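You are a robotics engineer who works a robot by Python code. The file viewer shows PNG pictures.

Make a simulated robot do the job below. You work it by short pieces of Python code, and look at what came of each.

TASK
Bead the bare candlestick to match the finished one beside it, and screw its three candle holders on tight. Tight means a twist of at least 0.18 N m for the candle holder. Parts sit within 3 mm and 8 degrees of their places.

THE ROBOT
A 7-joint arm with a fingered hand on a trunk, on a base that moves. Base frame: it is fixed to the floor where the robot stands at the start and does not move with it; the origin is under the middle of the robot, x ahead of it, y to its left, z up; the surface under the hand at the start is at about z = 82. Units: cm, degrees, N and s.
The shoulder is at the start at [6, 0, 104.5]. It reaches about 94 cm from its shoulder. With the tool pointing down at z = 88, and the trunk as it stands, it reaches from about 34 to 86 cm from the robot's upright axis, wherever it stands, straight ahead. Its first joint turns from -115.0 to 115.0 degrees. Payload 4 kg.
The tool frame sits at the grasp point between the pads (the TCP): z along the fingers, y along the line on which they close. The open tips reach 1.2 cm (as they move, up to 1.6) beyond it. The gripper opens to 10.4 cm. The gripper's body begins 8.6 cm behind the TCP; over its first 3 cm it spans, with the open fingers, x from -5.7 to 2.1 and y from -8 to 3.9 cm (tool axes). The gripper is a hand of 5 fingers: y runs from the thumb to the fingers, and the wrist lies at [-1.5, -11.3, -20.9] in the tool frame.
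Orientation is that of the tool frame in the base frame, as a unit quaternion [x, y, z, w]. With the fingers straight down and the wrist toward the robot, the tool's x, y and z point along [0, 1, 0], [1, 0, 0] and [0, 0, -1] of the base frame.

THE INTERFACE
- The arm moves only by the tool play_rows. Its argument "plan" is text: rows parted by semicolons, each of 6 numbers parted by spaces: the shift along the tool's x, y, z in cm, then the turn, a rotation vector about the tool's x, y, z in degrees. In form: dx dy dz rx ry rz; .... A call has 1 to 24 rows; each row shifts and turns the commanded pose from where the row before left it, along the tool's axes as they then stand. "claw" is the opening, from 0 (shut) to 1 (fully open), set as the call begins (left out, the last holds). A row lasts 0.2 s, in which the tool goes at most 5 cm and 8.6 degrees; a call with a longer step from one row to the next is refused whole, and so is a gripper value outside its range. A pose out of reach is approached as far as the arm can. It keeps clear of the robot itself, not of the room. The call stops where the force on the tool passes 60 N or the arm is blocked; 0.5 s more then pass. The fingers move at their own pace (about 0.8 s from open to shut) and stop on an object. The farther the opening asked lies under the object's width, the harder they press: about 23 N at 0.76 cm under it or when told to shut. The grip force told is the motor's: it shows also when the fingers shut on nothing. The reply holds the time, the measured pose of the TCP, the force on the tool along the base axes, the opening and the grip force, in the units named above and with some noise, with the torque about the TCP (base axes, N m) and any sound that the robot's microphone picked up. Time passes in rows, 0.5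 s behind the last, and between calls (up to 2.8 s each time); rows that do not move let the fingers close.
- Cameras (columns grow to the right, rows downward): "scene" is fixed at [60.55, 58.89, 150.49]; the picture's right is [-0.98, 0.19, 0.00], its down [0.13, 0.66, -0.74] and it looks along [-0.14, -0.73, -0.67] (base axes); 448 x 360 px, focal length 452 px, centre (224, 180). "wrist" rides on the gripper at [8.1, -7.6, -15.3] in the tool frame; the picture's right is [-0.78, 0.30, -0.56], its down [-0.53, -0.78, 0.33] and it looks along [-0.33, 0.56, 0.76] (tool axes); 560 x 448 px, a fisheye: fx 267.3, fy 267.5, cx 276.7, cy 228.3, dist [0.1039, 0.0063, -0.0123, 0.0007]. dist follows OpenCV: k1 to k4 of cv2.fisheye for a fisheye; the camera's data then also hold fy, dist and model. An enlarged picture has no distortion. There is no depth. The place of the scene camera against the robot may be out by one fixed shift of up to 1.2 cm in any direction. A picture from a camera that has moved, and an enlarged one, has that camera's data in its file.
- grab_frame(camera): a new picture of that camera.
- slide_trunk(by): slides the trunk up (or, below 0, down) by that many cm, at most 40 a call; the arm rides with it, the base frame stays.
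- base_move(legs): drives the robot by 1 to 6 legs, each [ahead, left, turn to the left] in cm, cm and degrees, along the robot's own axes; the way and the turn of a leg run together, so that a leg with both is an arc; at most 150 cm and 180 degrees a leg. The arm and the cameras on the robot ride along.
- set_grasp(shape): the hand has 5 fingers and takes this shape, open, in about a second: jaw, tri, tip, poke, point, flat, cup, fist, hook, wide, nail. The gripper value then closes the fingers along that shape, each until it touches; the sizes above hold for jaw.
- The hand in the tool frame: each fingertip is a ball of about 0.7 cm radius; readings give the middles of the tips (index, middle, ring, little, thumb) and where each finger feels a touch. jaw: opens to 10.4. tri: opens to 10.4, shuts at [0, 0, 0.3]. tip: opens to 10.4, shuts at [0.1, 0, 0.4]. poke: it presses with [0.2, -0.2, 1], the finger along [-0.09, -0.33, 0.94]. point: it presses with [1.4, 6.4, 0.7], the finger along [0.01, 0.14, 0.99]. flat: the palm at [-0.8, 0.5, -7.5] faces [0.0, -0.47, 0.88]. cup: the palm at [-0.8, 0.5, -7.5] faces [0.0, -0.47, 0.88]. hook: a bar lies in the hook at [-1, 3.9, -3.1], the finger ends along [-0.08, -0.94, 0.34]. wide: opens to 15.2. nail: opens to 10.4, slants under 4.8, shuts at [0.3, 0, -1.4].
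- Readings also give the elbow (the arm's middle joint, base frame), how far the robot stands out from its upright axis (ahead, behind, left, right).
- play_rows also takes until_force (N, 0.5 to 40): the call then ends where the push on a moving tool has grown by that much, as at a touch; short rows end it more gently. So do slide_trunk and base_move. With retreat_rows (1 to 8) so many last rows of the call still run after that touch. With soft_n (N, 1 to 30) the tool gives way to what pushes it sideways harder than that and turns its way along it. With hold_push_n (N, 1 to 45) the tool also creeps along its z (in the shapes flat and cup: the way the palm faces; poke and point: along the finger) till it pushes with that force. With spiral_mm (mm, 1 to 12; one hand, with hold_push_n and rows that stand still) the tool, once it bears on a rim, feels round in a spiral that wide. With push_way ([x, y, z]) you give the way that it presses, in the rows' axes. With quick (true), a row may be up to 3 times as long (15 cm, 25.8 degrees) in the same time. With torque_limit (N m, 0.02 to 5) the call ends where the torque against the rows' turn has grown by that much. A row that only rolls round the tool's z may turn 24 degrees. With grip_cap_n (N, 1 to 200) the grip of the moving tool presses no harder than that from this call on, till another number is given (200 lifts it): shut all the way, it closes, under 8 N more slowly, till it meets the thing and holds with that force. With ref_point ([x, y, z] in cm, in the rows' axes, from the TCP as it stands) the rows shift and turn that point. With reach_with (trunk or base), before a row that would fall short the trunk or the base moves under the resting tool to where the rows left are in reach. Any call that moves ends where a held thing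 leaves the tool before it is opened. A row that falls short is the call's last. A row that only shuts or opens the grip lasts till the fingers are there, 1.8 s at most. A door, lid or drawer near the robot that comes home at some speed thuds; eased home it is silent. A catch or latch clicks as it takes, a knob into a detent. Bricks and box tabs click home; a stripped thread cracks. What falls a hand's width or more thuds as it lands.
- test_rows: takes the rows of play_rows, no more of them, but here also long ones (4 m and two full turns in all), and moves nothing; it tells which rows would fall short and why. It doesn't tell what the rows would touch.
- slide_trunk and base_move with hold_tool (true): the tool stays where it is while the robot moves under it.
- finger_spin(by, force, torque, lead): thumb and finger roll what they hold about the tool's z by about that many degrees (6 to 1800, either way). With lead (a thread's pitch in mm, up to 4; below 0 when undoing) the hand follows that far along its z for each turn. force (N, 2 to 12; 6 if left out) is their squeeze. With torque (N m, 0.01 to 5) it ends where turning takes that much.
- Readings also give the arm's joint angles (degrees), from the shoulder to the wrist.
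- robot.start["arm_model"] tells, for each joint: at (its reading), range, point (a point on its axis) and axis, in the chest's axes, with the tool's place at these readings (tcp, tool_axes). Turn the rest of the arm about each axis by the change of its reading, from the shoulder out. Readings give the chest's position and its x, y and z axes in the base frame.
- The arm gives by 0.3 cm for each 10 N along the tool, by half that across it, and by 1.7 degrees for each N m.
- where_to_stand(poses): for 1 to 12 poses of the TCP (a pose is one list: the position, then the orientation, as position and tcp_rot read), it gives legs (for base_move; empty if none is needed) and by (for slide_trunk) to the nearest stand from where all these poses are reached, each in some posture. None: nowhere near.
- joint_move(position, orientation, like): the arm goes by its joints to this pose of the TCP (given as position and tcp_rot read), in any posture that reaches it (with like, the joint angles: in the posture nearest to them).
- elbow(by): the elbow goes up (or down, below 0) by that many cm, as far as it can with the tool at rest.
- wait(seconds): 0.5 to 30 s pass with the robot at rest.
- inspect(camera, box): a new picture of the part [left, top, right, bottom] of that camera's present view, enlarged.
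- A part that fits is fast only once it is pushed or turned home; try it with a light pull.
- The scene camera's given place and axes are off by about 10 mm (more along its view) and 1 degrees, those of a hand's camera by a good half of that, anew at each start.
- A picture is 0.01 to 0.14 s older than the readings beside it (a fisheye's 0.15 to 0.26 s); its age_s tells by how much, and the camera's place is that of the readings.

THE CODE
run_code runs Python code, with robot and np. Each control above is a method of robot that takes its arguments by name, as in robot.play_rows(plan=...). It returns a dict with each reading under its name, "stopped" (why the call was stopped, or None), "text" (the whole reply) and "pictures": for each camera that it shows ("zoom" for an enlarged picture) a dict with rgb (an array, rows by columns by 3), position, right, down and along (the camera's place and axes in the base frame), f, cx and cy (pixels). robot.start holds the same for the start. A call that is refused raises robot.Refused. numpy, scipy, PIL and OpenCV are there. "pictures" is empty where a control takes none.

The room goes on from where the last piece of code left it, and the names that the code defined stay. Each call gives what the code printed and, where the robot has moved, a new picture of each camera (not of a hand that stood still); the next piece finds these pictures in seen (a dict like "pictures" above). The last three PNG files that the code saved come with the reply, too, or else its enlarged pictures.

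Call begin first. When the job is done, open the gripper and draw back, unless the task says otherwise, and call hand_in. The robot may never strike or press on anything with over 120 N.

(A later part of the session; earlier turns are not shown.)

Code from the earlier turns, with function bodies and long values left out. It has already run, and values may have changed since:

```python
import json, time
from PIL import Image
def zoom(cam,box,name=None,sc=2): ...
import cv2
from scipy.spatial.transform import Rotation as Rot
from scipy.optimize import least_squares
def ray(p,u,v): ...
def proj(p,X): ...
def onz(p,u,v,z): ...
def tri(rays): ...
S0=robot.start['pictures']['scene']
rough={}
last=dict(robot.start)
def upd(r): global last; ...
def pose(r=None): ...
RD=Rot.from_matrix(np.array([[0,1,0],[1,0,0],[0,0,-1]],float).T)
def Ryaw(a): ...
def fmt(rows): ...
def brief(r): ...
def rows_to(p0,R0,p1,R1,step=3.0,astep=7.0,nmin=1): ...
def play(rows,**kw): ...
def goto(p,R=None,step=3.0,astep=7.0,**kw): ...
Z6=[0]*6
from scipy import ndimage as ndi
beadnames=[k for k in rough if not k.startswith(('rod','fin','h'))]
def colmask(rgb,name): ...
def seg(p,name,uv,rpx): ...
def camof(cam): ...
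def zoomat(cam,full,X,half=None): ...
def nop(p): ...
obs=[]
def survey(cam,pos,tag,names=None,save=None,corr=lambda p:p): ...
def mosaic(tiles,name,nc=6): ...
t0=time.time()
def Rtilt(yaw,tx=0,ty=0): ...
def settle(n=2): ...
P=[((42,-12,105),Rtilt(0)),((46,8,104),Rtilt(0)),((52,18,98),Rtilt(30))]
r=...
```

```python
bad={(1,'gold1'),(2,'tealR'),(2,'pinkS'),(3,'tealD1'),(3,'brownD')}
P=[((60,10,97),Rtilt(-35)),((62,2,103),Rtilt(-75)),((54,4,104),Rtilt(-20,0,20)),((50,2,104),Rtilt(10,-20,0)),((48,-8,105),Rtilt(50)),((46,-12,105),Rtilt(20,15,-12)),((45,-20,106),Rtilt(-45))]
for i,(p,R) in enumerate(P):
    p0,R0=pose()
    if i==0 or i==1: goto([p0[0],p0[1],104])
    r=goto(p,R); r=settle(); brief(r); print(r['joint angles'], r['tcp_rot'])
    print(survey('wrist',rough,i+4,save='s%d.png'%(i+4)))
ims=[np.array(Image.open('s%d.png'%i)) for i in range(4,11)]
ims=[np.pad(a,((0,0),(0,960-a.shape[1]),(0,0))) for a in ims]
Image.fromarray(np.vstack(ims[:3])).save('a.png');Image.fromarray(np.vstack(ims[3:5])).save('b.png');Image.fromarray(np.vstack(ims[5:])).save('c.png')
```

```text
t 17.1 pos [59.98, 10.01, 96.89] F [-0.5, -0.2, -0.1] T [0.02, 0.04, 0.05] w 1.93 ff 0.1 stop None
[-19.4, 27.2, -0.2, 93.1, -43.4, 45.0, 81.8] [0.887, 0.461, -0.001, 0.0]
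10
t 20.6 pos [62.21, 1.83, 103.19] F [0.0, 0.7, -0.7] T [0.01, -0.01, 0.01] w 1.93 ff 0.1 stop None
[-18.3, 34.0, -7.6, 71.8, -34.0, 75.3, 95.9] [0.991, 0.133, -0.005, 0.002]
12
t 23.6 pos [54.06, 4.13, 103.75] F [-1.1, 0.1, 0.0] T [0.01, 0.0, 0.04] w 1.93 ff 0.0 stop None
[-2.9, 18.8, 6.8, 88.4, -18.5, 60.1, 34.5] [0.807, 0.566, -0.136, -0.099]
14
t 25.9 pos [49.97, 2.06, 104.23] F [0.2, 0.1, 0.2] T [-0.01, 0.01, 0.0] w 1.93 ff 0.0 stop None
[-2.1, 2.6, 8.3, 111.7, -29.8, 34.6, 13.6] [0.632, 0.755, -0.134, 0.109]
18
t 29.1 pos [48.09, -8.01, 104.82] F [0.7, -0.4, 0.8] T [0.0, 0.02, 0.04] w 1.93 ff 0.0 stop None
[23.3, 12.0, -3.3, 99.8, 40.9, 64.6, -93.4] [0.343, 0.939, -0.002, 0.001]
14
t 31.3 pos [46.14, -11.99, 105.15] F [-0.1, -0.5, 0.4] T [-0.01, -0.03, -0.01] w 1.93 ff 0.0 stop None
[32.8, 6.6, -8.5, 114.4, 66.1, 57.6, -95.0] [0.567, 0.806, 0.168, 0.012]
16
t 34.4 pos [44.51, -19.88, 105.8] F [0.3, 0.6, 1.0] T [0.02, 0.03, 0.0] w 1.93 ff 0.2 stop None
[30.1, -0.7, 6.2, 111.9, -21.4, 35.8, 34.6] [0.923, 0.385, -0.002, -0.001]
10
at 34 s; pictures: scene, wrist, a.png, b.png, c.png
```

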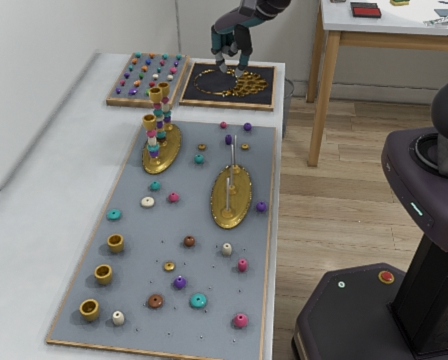

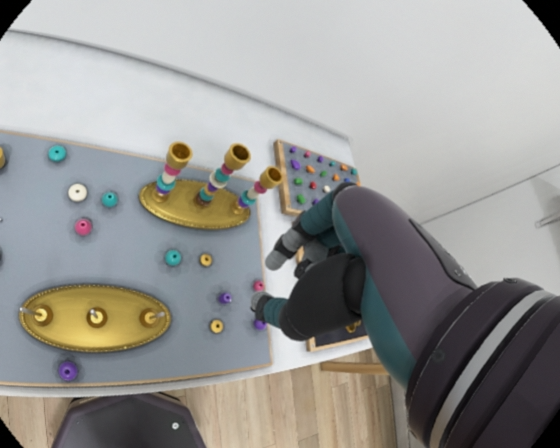

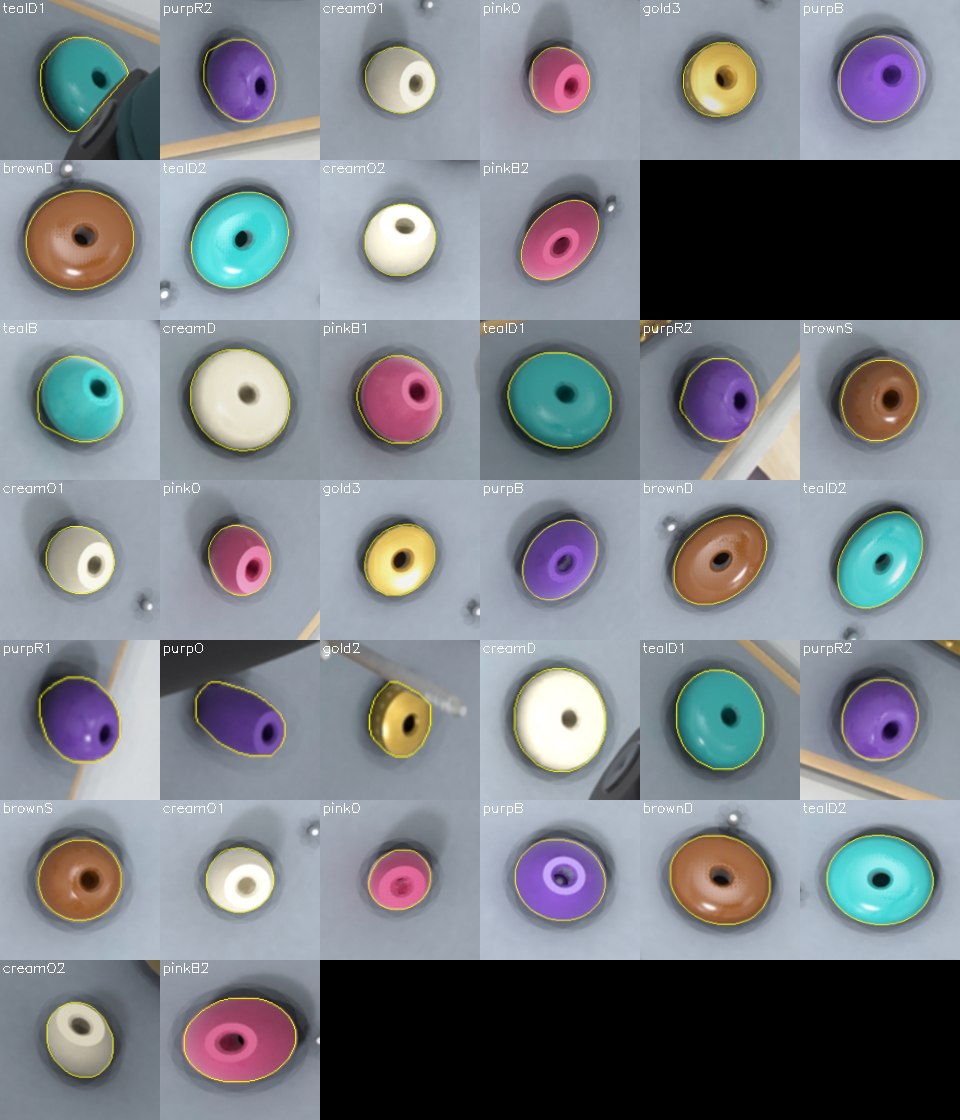

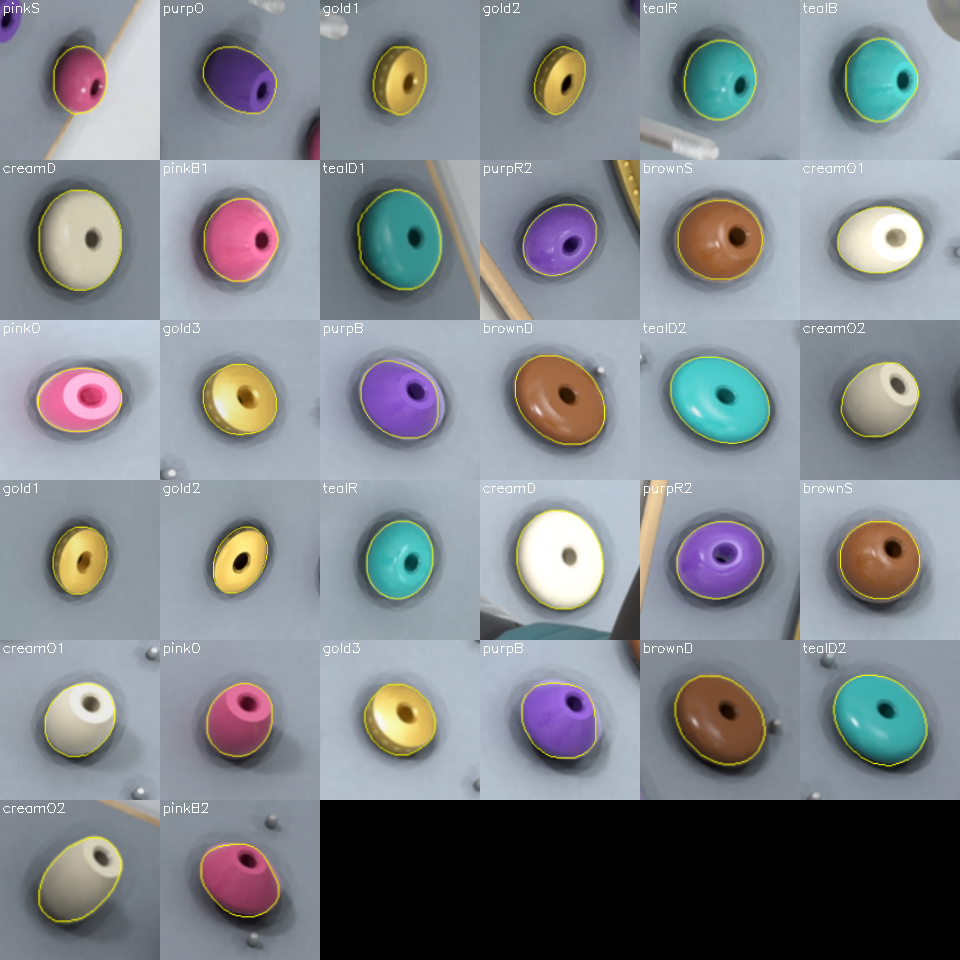

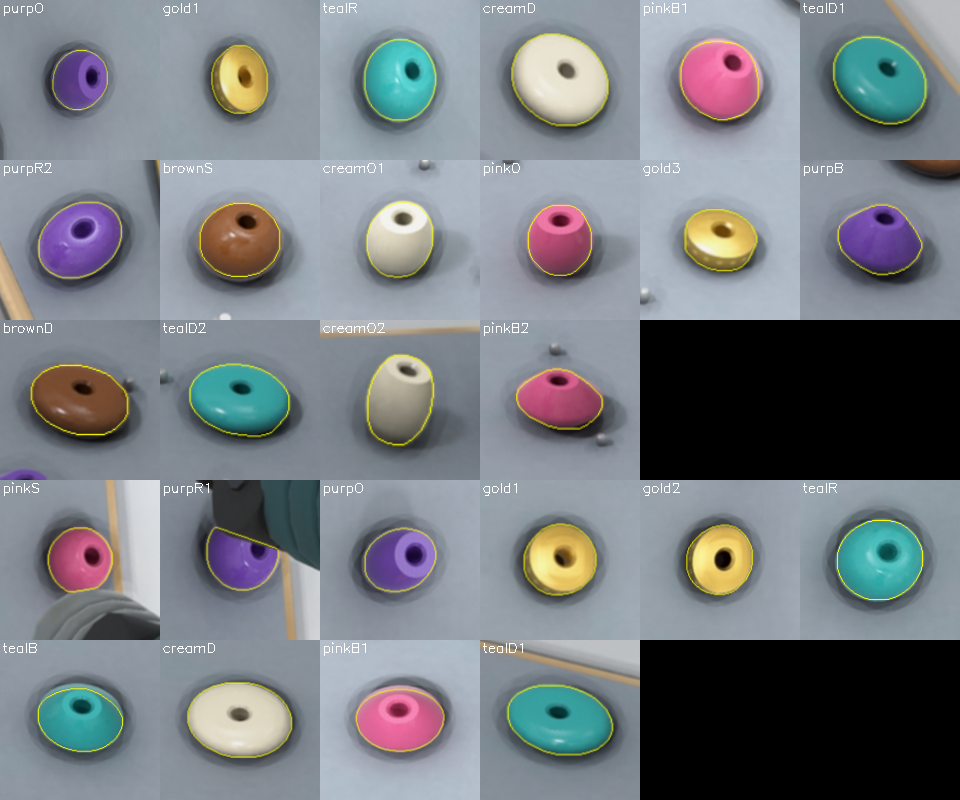

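```python
bad|={(4,'tealD1'),(6,'purpO'),(6,'gold2'),(6,'purpR1'),(10,'purpR1')}
O=[o for o in obs if (o['tag'],o['name']) not in bad]
def camR(p): return np.array([p['right'],p['down'],p['along']]).T
def applyc(p,c):
    q=dict(p); R=camR(p); q['position']=np.array(p['position'])+R@c[:3]
    R2=R@Rot.from_rotvec(c[3:6],degrees=True).as_matrix(); q['right'],q['down'],q['along']=R2.T
    return q
def res(x,per=False):
    cw,cs=x[:6],x[6:12]; X=x[12:12+3*len(beadnames)].reshape(-1,3); out=[]
    pv=x[12+3*len(beadnames):].reshape(-1,6)
    for o in O:
        q=applyc(o['p'],cw+pv[o['tag']] if o['cam']=='wrist' else cs); oo,d=ray(q,*o['uv']); v=X[beadnames.index(o['name'])]-oo
        out.append((v-(v@d)*d)/0.025)
    if per: return np.array(out)*0.025
    return np.concatenate([np.ravel(out),cw[:3]/0.8,cw[3:]/0.8,cs[:3]/1.5,cs[3:]/1.2,(pv/np.array([.02,.02,.02,.04,.04,.04])).ravel()])
x0=np.concatenate([np.zeros(12),np.ravel([rough[k] for k in beadnames]),np.zeros(66)])
sol=least_squares(res,x0,loss='soft_l1')
x=sol.x; CW,CS=x[:6],x[6:12]; print(CW,CS)
cov=np.linalg.inv(sol.jac.T@sol.jac); print(np.sqrt(np.diag(cov))[:15])
e=np.linalg.norm(res(x,True),axis=1); print('rms',np.sqrt((e**2).mean()),np.median(e),e.max())
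POS={k:x[12+3*i:15+3*i].copy() for i,k in enumerate(beadnames)}
for k in beadnames: print(k,POS[k],sum(o['name']==k for o in O))
print(x[12+3*len(beadnames):].reshape(-1,6))
def C(p):
    return applyc(p,CS if abs(p['position'][2]-150.49)<0.02 else CW)
```

```text
[ 0.53 -0.23 -0.74  0.19  0.12  0.45] [-0.04  0.63  0.75 -0.18 -0.54 -0.26]
[0.06 0.05 0.07 0.07 0.06 0.07 0.15 0.15 0.12 0.08 0.09 0.09 0.05 0.06 0.11]
rms 0.014284320821848674 0.010618567864081817 0.04196128477772303
pinkS [ 43.99 -32.38  83.91] 5
purpR1 [ 38.32 -30.22  84.1 ] 4
purpO [ 44.01 -25.73  84.35] 7
gold1 [ 50.53 -25.1   83.53] 7
gold2 [ 40.52 -23.33  83.51] 7
tealR [ 51.94 -20.03  84.15] 7
tealB [ 62.3  -13.1   84.03] 7
creamD [64.19 -8.84 83.65] 10
pinkB1 [58.85 -8.89 84.02] 8
tealD1 [71.01 -6.48 83.65] 8
purpR2 [41.68 -2.78 84.14] 10
brownS [57.12  3.51 84.18] 10
creamO1 [50.62  6.98 84.34] 11
pinkO [48.6  11.01 84.42] 10
gold3 [61.38  8.15 83.56] 9
purpB [59.88 12.28 84.  ] 10
brownD [64.31 14.97 83.68] 10
tealD2 [57.26 16.24 83.64] 10
creamO2 [70.37 17.5  84.37] 8
pinkB2 [51.12 21.31 84.01] 7
[[-0.01  0.02 -0.01 -0.11 -0.1  -0.04]
 [ 0.   -0.04  0.04  0.03  0.07 -0.03]
 [ 0.   -0.01  0.    0.08 -0.02  0.02]
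 [ 0.01 -0.01  0.    0.03  0.02  0.01]
 [-0.01  0.1   0.01 -0.1  -0.01  0.  ]
 [ 0.02  0.01 -0.01 -0.    0.03 -0.03]
 [-0.02 -0.02 -0.    0.05 -0.12  0.02]
 [ 0.02  0.03 -0.02 -0.15  0.03  0.  ]
 [-0.04 -0.   -0.02 -0.01 -0.2   0.07]
 [ 0.01  0.01  0.01 -0.04  0.04 -0.13]
 [-0.   -0.05  0.01  0.1   0.01  0.08]]
at 34 s; pictures: none, as the robot has not moved
```

```python
def view(cam,X,size=3.0,out=400,marks=(),full=None,up=None,half=None,grid=False):
    """virtual pinhole picture centred on X (size cm half-width), world-up upright"""
    full=full or camof(cam); X=np.array(X,float); cf=C(full); dist=np.linalg.norm(X-cf['position'])
    if half is None: half=max(46 if cam=='wrist' else 30, size/dist*full['f']*1.5)
    p=C(zoomat(cam,cf,X,half))
    return reproj(p,X,size,out,marks,up)
def reproj(p,X,size,out=400,marks=(),up=None):
    X=np.array(X,float); a=X-p['position']; dist=np.linalg.norm(a); a/=dist
    up=np.array([0,0,1.]) if up is None else np.array(up,float)
    rt=np.cross(a,up); rt/=np.linalg.norm(rt); dn=np.cross(a,rt)
    q=dict(position=p['position'],right=rt,down=dn,along=a,f=out/2/size*dist,cx=out/2,cy=out/2)
    Kq=np.array([[q['f'],0,q['cx']],[0,q['f'],q['cy']],[0,0,1]]);Kp=np.array([[p['f'],0,p['cx']],[0,p['f'],p['cy']],[0,0,1]])
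    Hm=Kp@camR(p).T@camR(q)@np.linalg.inv(Kq)
    q['rgb']=cv2.warpPerspective(p['rgb'],Hm,(out,out),flags=cv2.INTER_CUBIC|cv2.WARP_INVERSE_MAP)
    q['im']=draw(q,marks); return q
def draw(q,marks,col=(255,0,0)):
    im=q['rgb'].copy()
    for m in marks:
        m=np.array(m,float)
        if m.ndim==1:
            u=proj(q,m); cv2.drawMarker(im,(int(round(u[0])),int(round(u[1]))),col,cv2.MARKER_CROSS,9,1)
        else:
            cv2.polylines(im,[np.round(np.array([proj(q,a) for a in m])*16).astype(np.int32)],False,col,1,cv2.LINE_AA,4)
    return im
def circ(c,r,n=(0,0,1)):
    n=np.array(n,float);n/=np.linalg.norm(n); a=np.cross(n,[1,0.1,0]);a/=np.linalg.norm(a);b=np.cross(n,a); t=np.linspace(0,2*np.pi,41)[:,None]
    return np.array(c)+r*(np.cos(t)*a+np.sin(t)*b)
ROD={'A':np.array([44.9,-14.3,94.3]),'B':np.array([46.7,-8.1,96.9]),'C':np.array([48.6,-1.9,94.3])}
rv={}
for cam in('scene','wrist'):
    for k in 'ABC': rv[cam,0,k]=view(cam,ROD[k],1.5,300,[ROD[k]])
mosaic([q['im'] for q in rv.values()],'a.png',3)
q=view('wrist',[59.4,-26.5,92],11,900); Image.fromarray(q['im']).save('b.png')
q=view('scene',[46.7,-8.1,89],11,800); Image.fromarray(q['im']).save('c.png')
```

```text
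at 34 s; pictures: a.png, b.png, c.png
```

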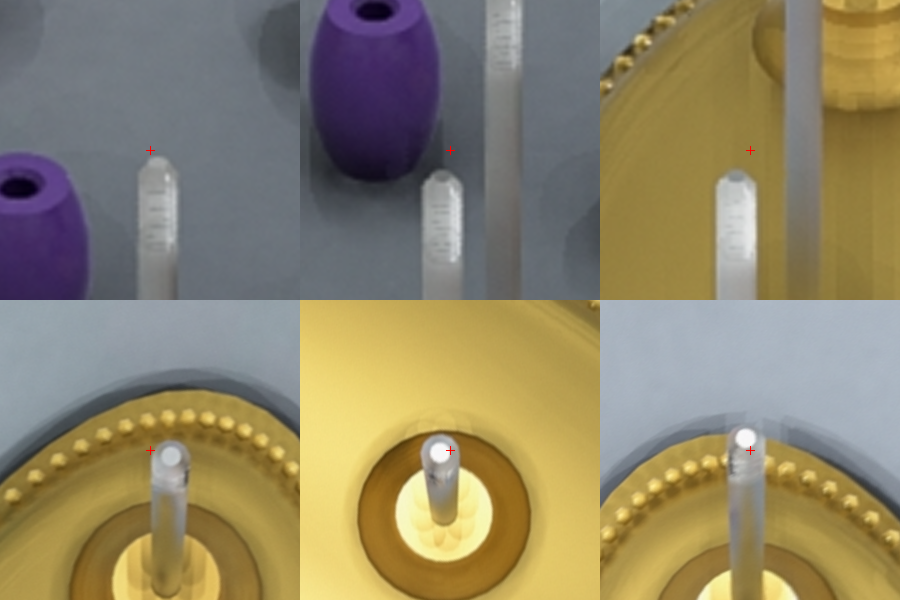

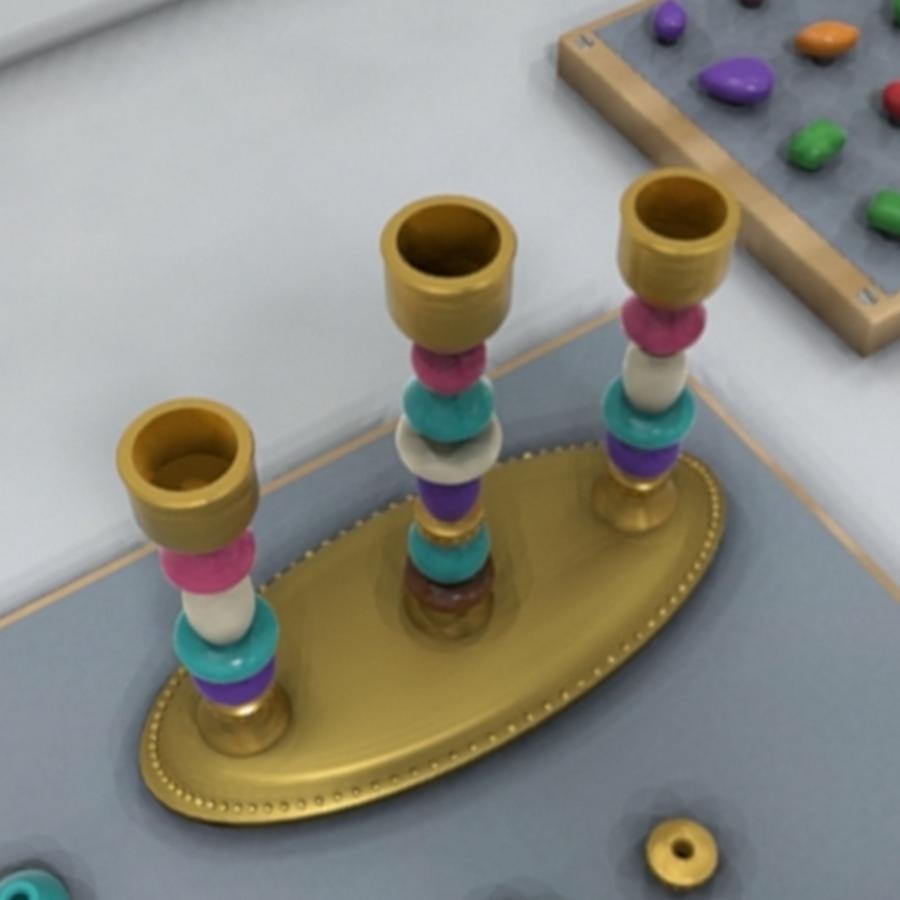

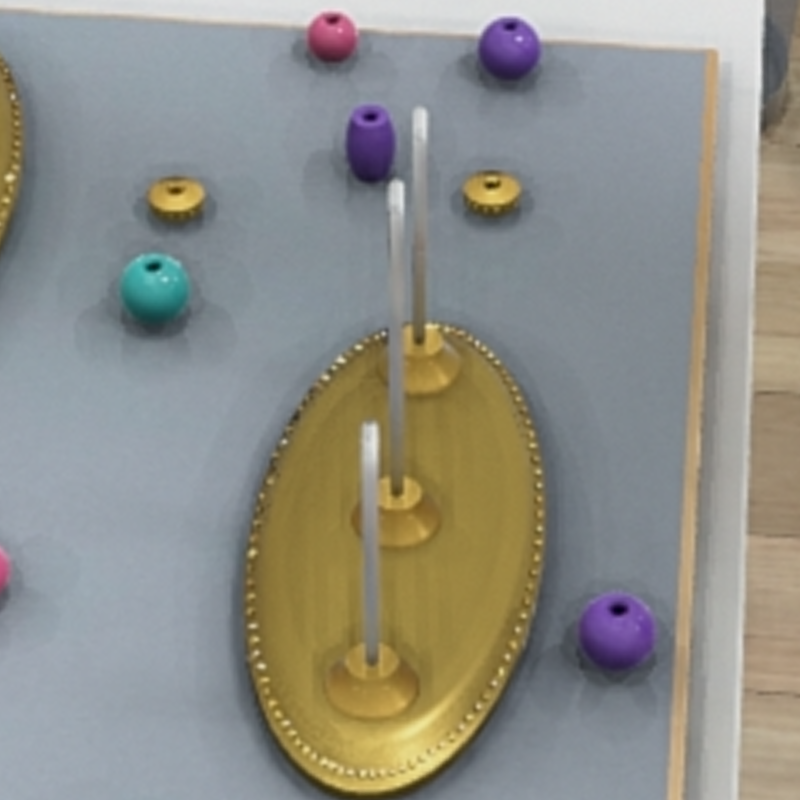

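```python
px={'A':((158,161),(171,155)),'B':((142,176),(139,153)),'C':((136,176),(145,138))}
for k,(a,b) in px.items():
    X,e=tri([ray(rv['scene',0,k],*a),ray(rv['wrist',0,k],*b)]); print(k,X,e); ROD[k]=X
print(ROD['B']-ROD['A'],ROD['C']-ROD['B'])
# bead sizes: support function of the silhouettes
for k in beadnames:
    ws=[];hs=[]
    for o in O:
        if o['name']!=k: continue
        p=C(o['p']); a=POS[k]-p['position']; dist=np.linalg.norm(a); a/=dist
        rt=np.cross(a,[0,0,1.]);rt/=np.linalg.norm(rt);dn=np.cross(a,rt)
        pts=np.array([ray(p,*h[0])[1] for h in o['hull'].astype(float)]); pts=pts/(pts@a)[:,None]*dist
        ws.append(np.ptp(pts@rt)); hs.append((round(float(np.degrees(np.arccos(-a[2])))),round(float(np.ptp(pts@dn)),2)))
    print(k,'dia %.2f'%np.median(ws),sorted(hs)[-2:])
HOLD={'h1':np.array([70.4,2.2,85.8]),'h2':np.array([72.4,8.8,85.8]),'h3':np.array([74.6,15.5,85.8])}
hv={('scene',k):view('scene',HOLD[k],3,400,[HOLD[k]]) for k in HOLD}
mosaic([q['im'] for q in hv.values()],'a.png',3)
```

```text
A [ 44.75 -14.3   94.13] [0.06, 0.06]
B [46.73 -8.01 96.63] [0.07, 0.07]
C [48.71 -1.73 94.11] [0.07, 0.07]
[1.98 6.29 2.5 ] [ 1.98  6.28 -2.53]
pinkS dia 1.74 [(54, 1.83), (55, 1.66)]
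purpR1 dia 2.13 [(52, 2.17), (54, 2.1)]
purpO dia 1.61 [(50, 2.49), (53, 2.49)]
gold1 dia 1.86 [(50, 1.59), (52, 1.47)]
gold2 dia 1.87 [(48, 1.61), (52, 1.47)]
tealR dia 2.13 [(47, 2.11), (50, 2.12)]
tealB dia 2.17 [(48, 1.95), (53, 2.06)]
creamD dia 2.62 [(46, 2.14), (51, 2.02)]
pinkB1 dia 2.19 [(46, 1.99), (49, 1.98)]
tealD1 dia 2.58 [(47, 2.03), (47, 2.12)]
purpR2 dia 2.14 [(45, 2.19), (45, 2.31)]
brownS dia 2.06 [(39, 2.03), (40, 2.05)]
creamO1 dia 1.71 [(36, 2.25), (39, 2.29)]
pinkO dia 1.65 [(37, 2.25), (38, 2.25)]
gold3 dia 1.84 [(38, 1.74), (44, 1.67)]
purpB dia 2.16 [(40, 1.95), (45, 1.99)]
brownD dia 2.51 [(44, 2.01), (49, 1.93)]
tealD2 dia 2.56 [(41, 2.23), (46, 2.11)]
creamO2 dia 1.69 [(49, 2.46), (53, 2.48)]
pinkB2 dia 2.20 [(42, 2.0), (46, 1.99)]
at 34 s; pictures: a.png
```

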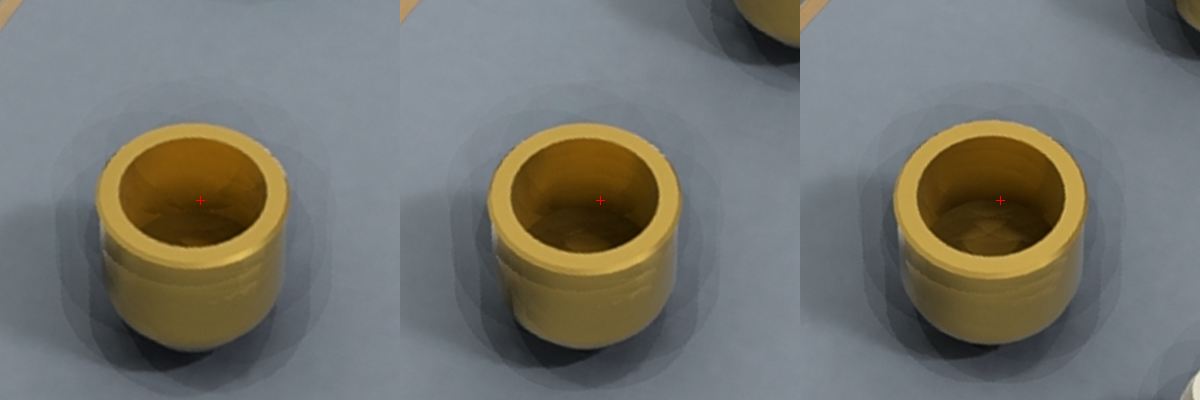

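```python
def sph_line(a,b,ra,rb,n=6):
    return [(*(np.array(a)*(1-t)+np.array(b)*t),ra*(1-t)+rb*t) for t in np.linspace(0,1,n)]
def handmodel(w=3.5):
    h=w/2+0.7; S=[]
    S+=sph_line((0,h,0.3),(0.2,1.9+h*0.85,-2.6),0.75,0.9)+sph_line((0.2,1.9+h*0.85,-2.6),(0.7,3.0,-7.5),0.95,1.3)
    S+=sph_line((0,-h,0.3),(0,-1.4-h*0.9,-2.2),0.85,1.05)+sph_line((0,-1.4-h*0.9,-2.2),(0,-2.6-h*0.5,-6),1.05,1.6)+sph_line((0,-2.6-h*0.5,-6),(0,-3.6,-10),1.6,2.0)
    for xx,dz in((-1.0,0),(-2.9,-0.7),(-4.8,-1.6)):
        S+=sph_line((xx,3.3,-3.2+dz),(xx,0.4,-3.4+dz),0.95,0.85,4)+sph_line((xx,0.4,-3.4+dz),(xx,-0.7,-5.2+dz),0.85,0.8,3)+sph_line((xx,3.3,-3.2+dz),(xx,2.8,-8),1.0,1.1,5)
    for xx in(0,-1.7,-3.4): S+=sph_line((xx,1.6,-9.5),(xx*0.6-0.5,-5,-14),2.4,3.2,5)
    S+=sph_line((-1.5,-6,-14.5),(-1.5,-11.3,-20.9),3.8,4.4,5)
    S+=[(8.6,-8.5,-16.5,3.0)]+sph_line((8.6,-8.5,-16.5),(2,-10,-20),1.5,1.5,4)
    return np.array(S)
r=goto([45,-20,106]); r=goto([52,-2,104],Ryaw(0)); r=goto([57,6,96],Ryaw(0),claw=0.33); r=settle(); brief(r)
def drawhand(q,w):
    p,R=pose(); im=q['rgb'].copy()
    for s in handmodel(w):
        X=p+R.apply(s[:3]); u=proj(q,X); cv2.circle(im,(int(u[0]),int(u[1])),int(q['f']*s[3]/((X-q['position'])@q['along'])),(255,0,0),1)
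    return im
p,R=pose(); q=view('scene',p+R.apply([0,-4,-9]),16,700,half=110); a=drawhand(q,3.4)
r=goto([57,6,96],Ryaw(-80)); r=settle(); brief(r)
p,R=pose(); q=view('scene',p+R.apply([0,-4,-9]),16,700,half=110); b=drawhand(q,3.4)
mosaic([a,b],'a.png')
```

```text
t 39.7 pos [57.11, 6.17, 96.0] F [1.1, -0.4, 0.0] T [-0.04, 0.0, -0.04] w 3.49 ff 0.0 stop None
t 43.1 pos [57.03, 5.77, 95.93] F [-0.2, -0.7, -0.8] T [0.02, 0.0, 0.01] w 3.49 ff 0.1 stop None
at 43 s; pictures: scene, wrist, a.png
```

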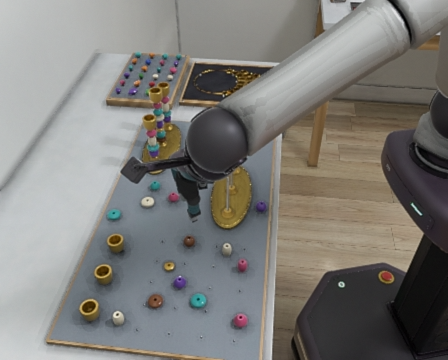

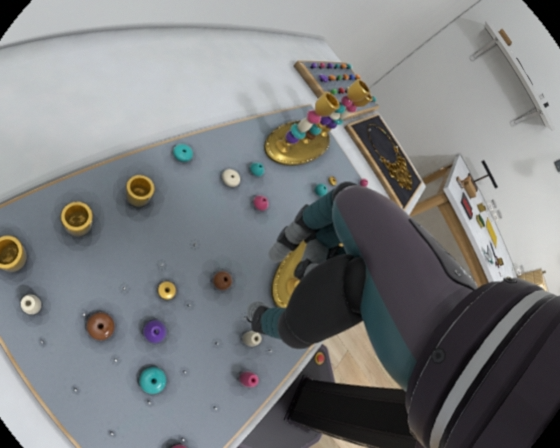

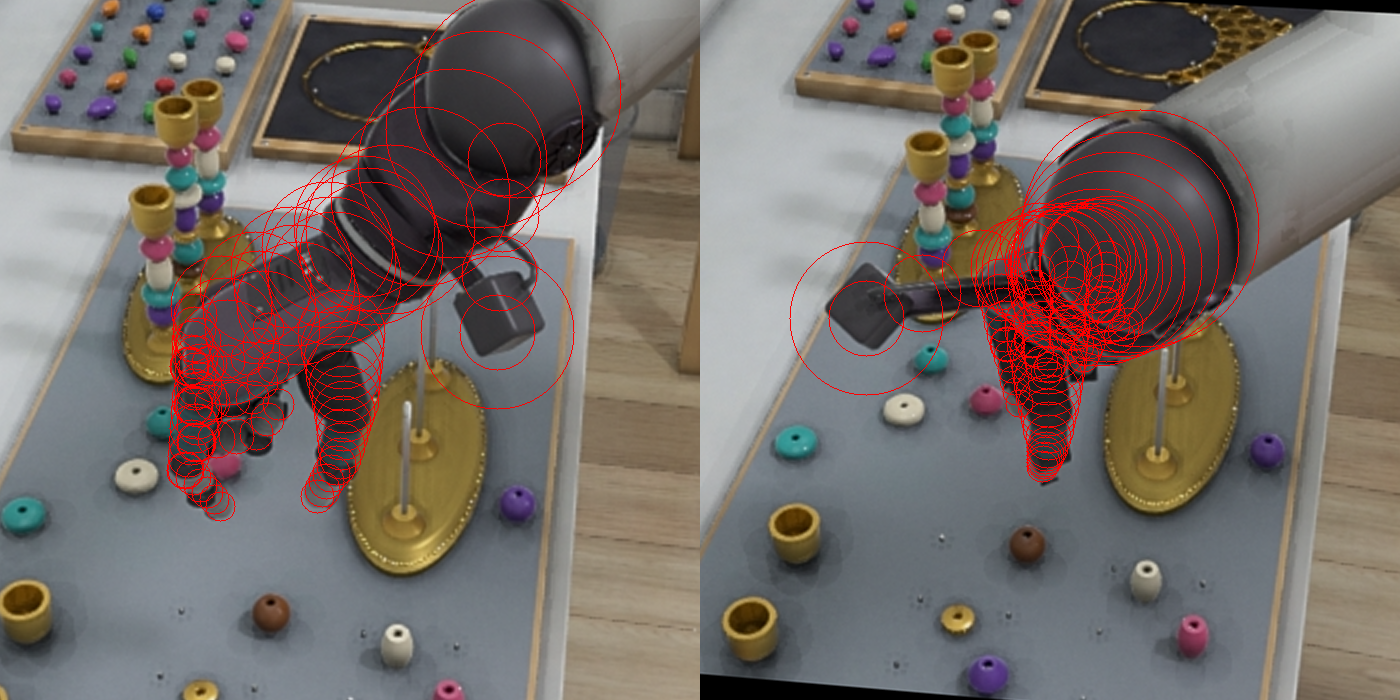

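```python
for k in HOLD: hv['wrist',k]=view('wrist',HOLD[k],3,400,[HOLD[k]])
FIN={'C':np.array([61.5,-20.3,96.]),'B':np.array([59.4,-26.5,98.5]),'A':np.array([57.3,-32.7,96.])}
fv={(c,k):view(c,FIN[k],3,400,[FIN[k]]) for c in('scene','wrist') for k in FIN}
mosaic([hv['wrist',k]['im'] for k in HOLD]+[q['im'] for q in fv.values()],'a.png',3)
q=view('wrist',[59.4,-26.5,91],10,900); Image.fromarray(q['im']).save('b.png')
p,R=pose(); ft=np.array(last['fingertips'])
def tipmarks(q):
    p,R=pose(); ft=np.array(last['fingertips']); m=[]
    for i in(0,4):
        X=p+R.apply(ft[i]); m+=[X,circ(X,0.7,X-q['position'])]
    return m
q=view('wrist',p,4,600); Image.fromarray(draw(q,tipmarks(q))).save('c.png')
```

```text
Traceback (most recent call last):
  File "code13", line 2, in <module>
    for k in HOLD: hv['wrist',k]=view('wrist',HOLD[k],3,400,[HOLD[k]])
                                 ~~~~^^^^^^^^^^^^^^^^^^^^^^^^^^^^^^^^^
  File "code10", line 6, in view
    p=C(zoomat(cam,cf,X,half))
  File "code9", line 26, in C
    return applyc(p,CS if abs(p['position'][2]-150.49)<0.02 else CW)
                              ~^^^^^^^^^^^^
TypeError: 'NoneType' object is not subscriptable
at 43 s; pictures: 297_zoom.png, 299_zoom.png
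```

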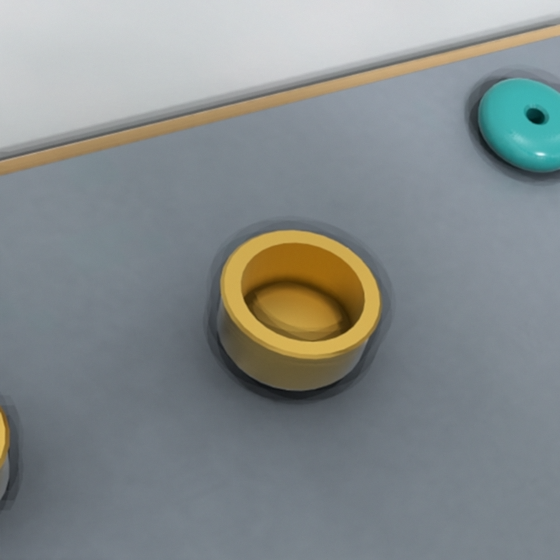

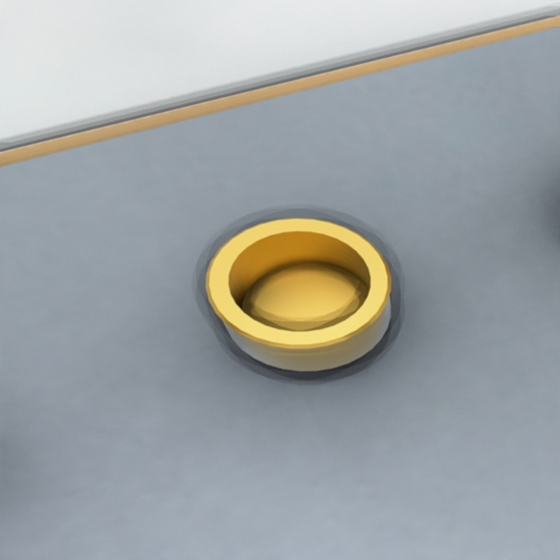

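```python
FIN={'C':np.array([61.5,-20.3,96.]),'B':np.array([59.4,-26.5,98.5]),'A':np.array([57.3,-32.7,96.])}
fv={(c,k):view(c,FIN[k],3,400,[FIN[k]]) for c in('scene','wrist') for k in FIN}
mosaic([q['im'] for q in fv.values()]+[hv['wrist',k]['im'] for k in ('h1','h2')],'a.png',3)
q=view('wrist',[59.4,-26.5,91],10,900); Image.fromarray(q['im']).save('b.png')
p,R=pose(); ft=np.array(last['fingertips'])
def tipmarks(q):
    p,R=pose(); ft=np.array(last['fingertips']); m=[]
    for i in(0,4):
        X=p+R.apply(ft[i]); m+=[X,circ(X,0.7,X-q['position'])]
    return m
q=view('wrist',p,4,600); Image.fromarray(draw(q,tipmarks(q))).save('c.png')
```

```text
at 43 s; pictures: a.png, b.png, c.png
```

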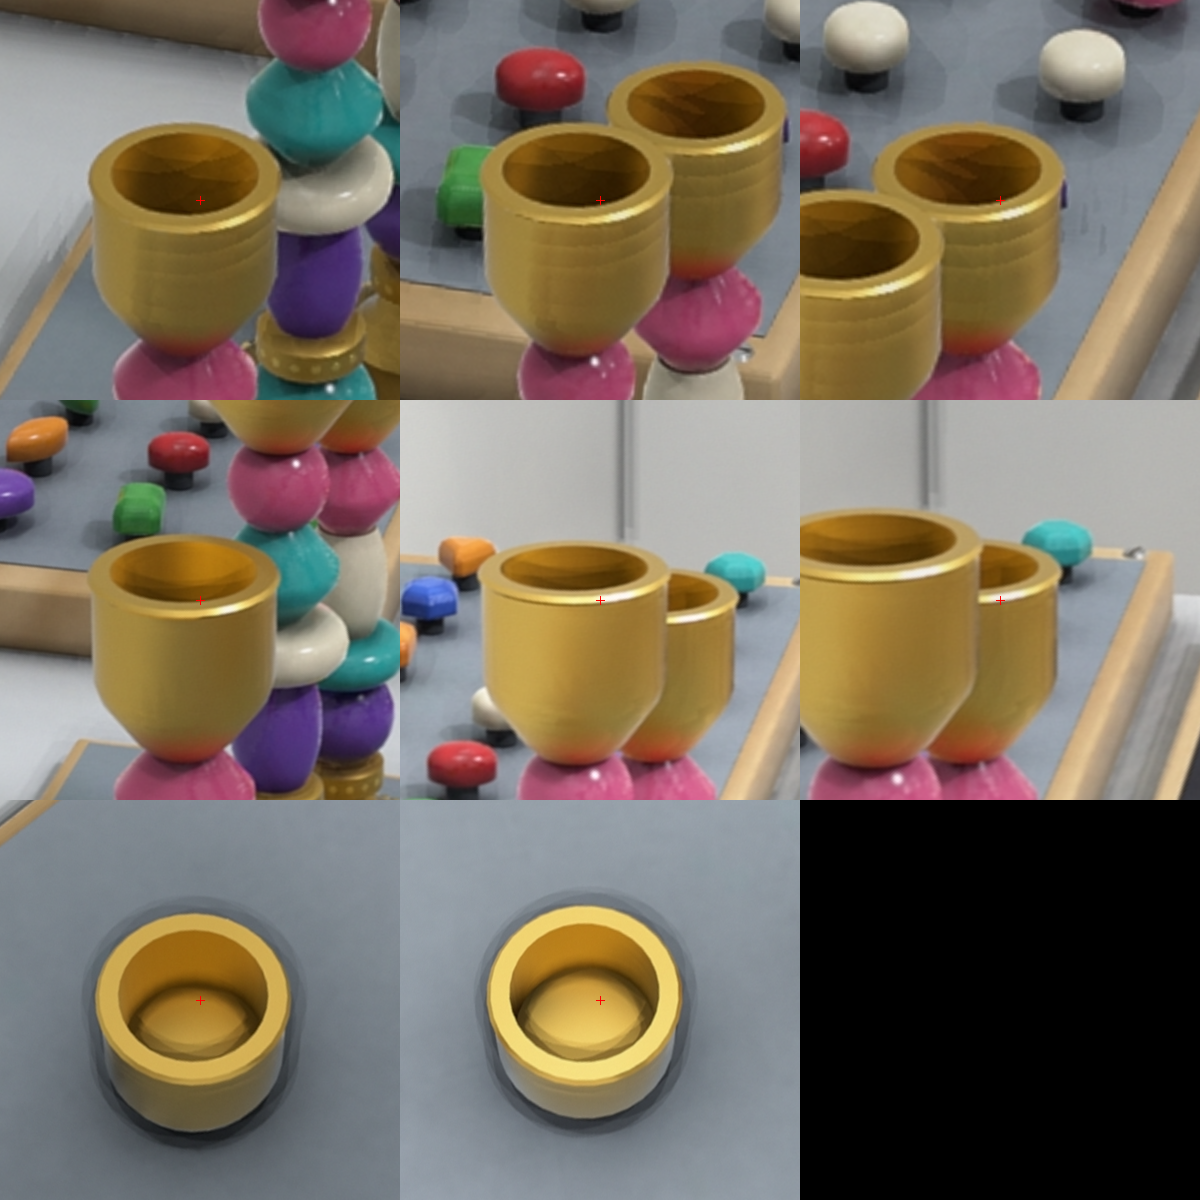

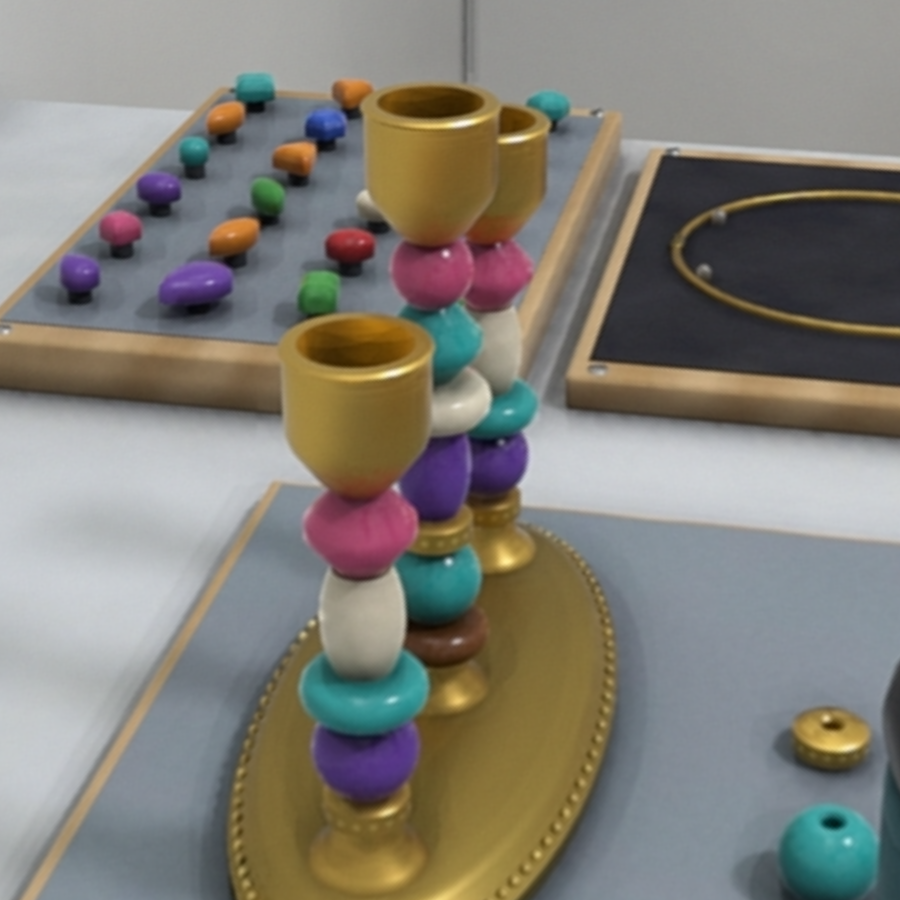

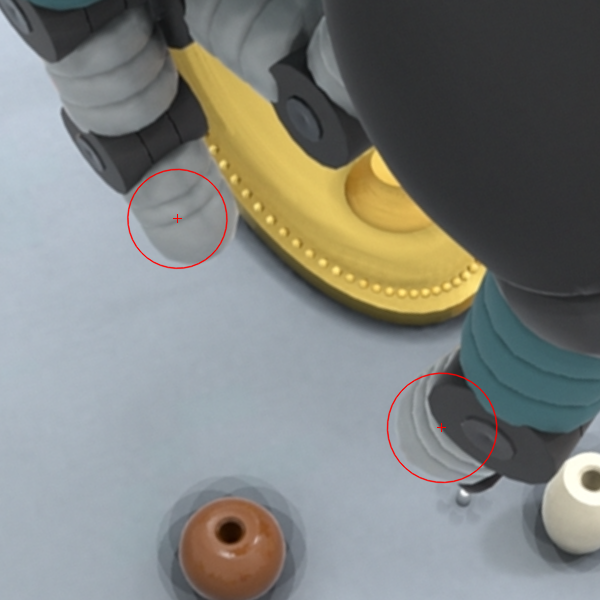

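```python
fin={}
def fingerlook(tag):
    p,R=pose(); q=view('scene',p,4,500); fin[tag]=(q,pose(),np.array(last['fingertips'])); return draw(q,tipmarks(q))
tl=[fingerlook(0)]
for i,yw in enumerate((-55,-10,40,80)):
    goto([58,7,96],Ryaw(yw)); r=settle(); brief(r); print(r['fingertips'][0],r['fingertips'][4]); tl.append(fingerlook(i+1))
p,R=pose();q=view('wrist',p,4,500); tl.append(draw(q,tipmarks(q)))
mosaic(tl,'a.png',3)
```

```text
t 44.9 pos [57.8, 6.87, 96.11] F [-0.2, 0.2, -0.6] T [-0.02, 0.02, -0.03] w 3.49 ff 0.0 stop None
[0.03, 2.41, 0.36] [-0.02, -2.52, 0.36]
t 47.7 pos [58.17, 7.18, 95.9] F [-0.7, 0.4, 0.4] T [0.01, 0.02, 0.01] w 3.49 ff 0.1 stop None
[0.03, 2.41, 0.36] [-0.02, -2.52, 0.36]
t 51.1 pos [57.94, 6.95, 96.06] F [0.1, 0.4, 0.1] T [0.01, 0.04, 0.0] w 3.49 ff 0.0 stop None
[0.03, 2.41, 0.36] [-0.02, -2.52, 0.36]
t 53.4 pos [58.06, 7.13, 95.9] F [-0.2, -1.1, -0.1] T [-0.02, -0.01, 0.01] w 3.49 ff 0.0 stop None
[0.03, 2.41, 0.36] [-0.02, -2.52, 0.36]
at 53 s; pictures: scene, wrist, a.png
```

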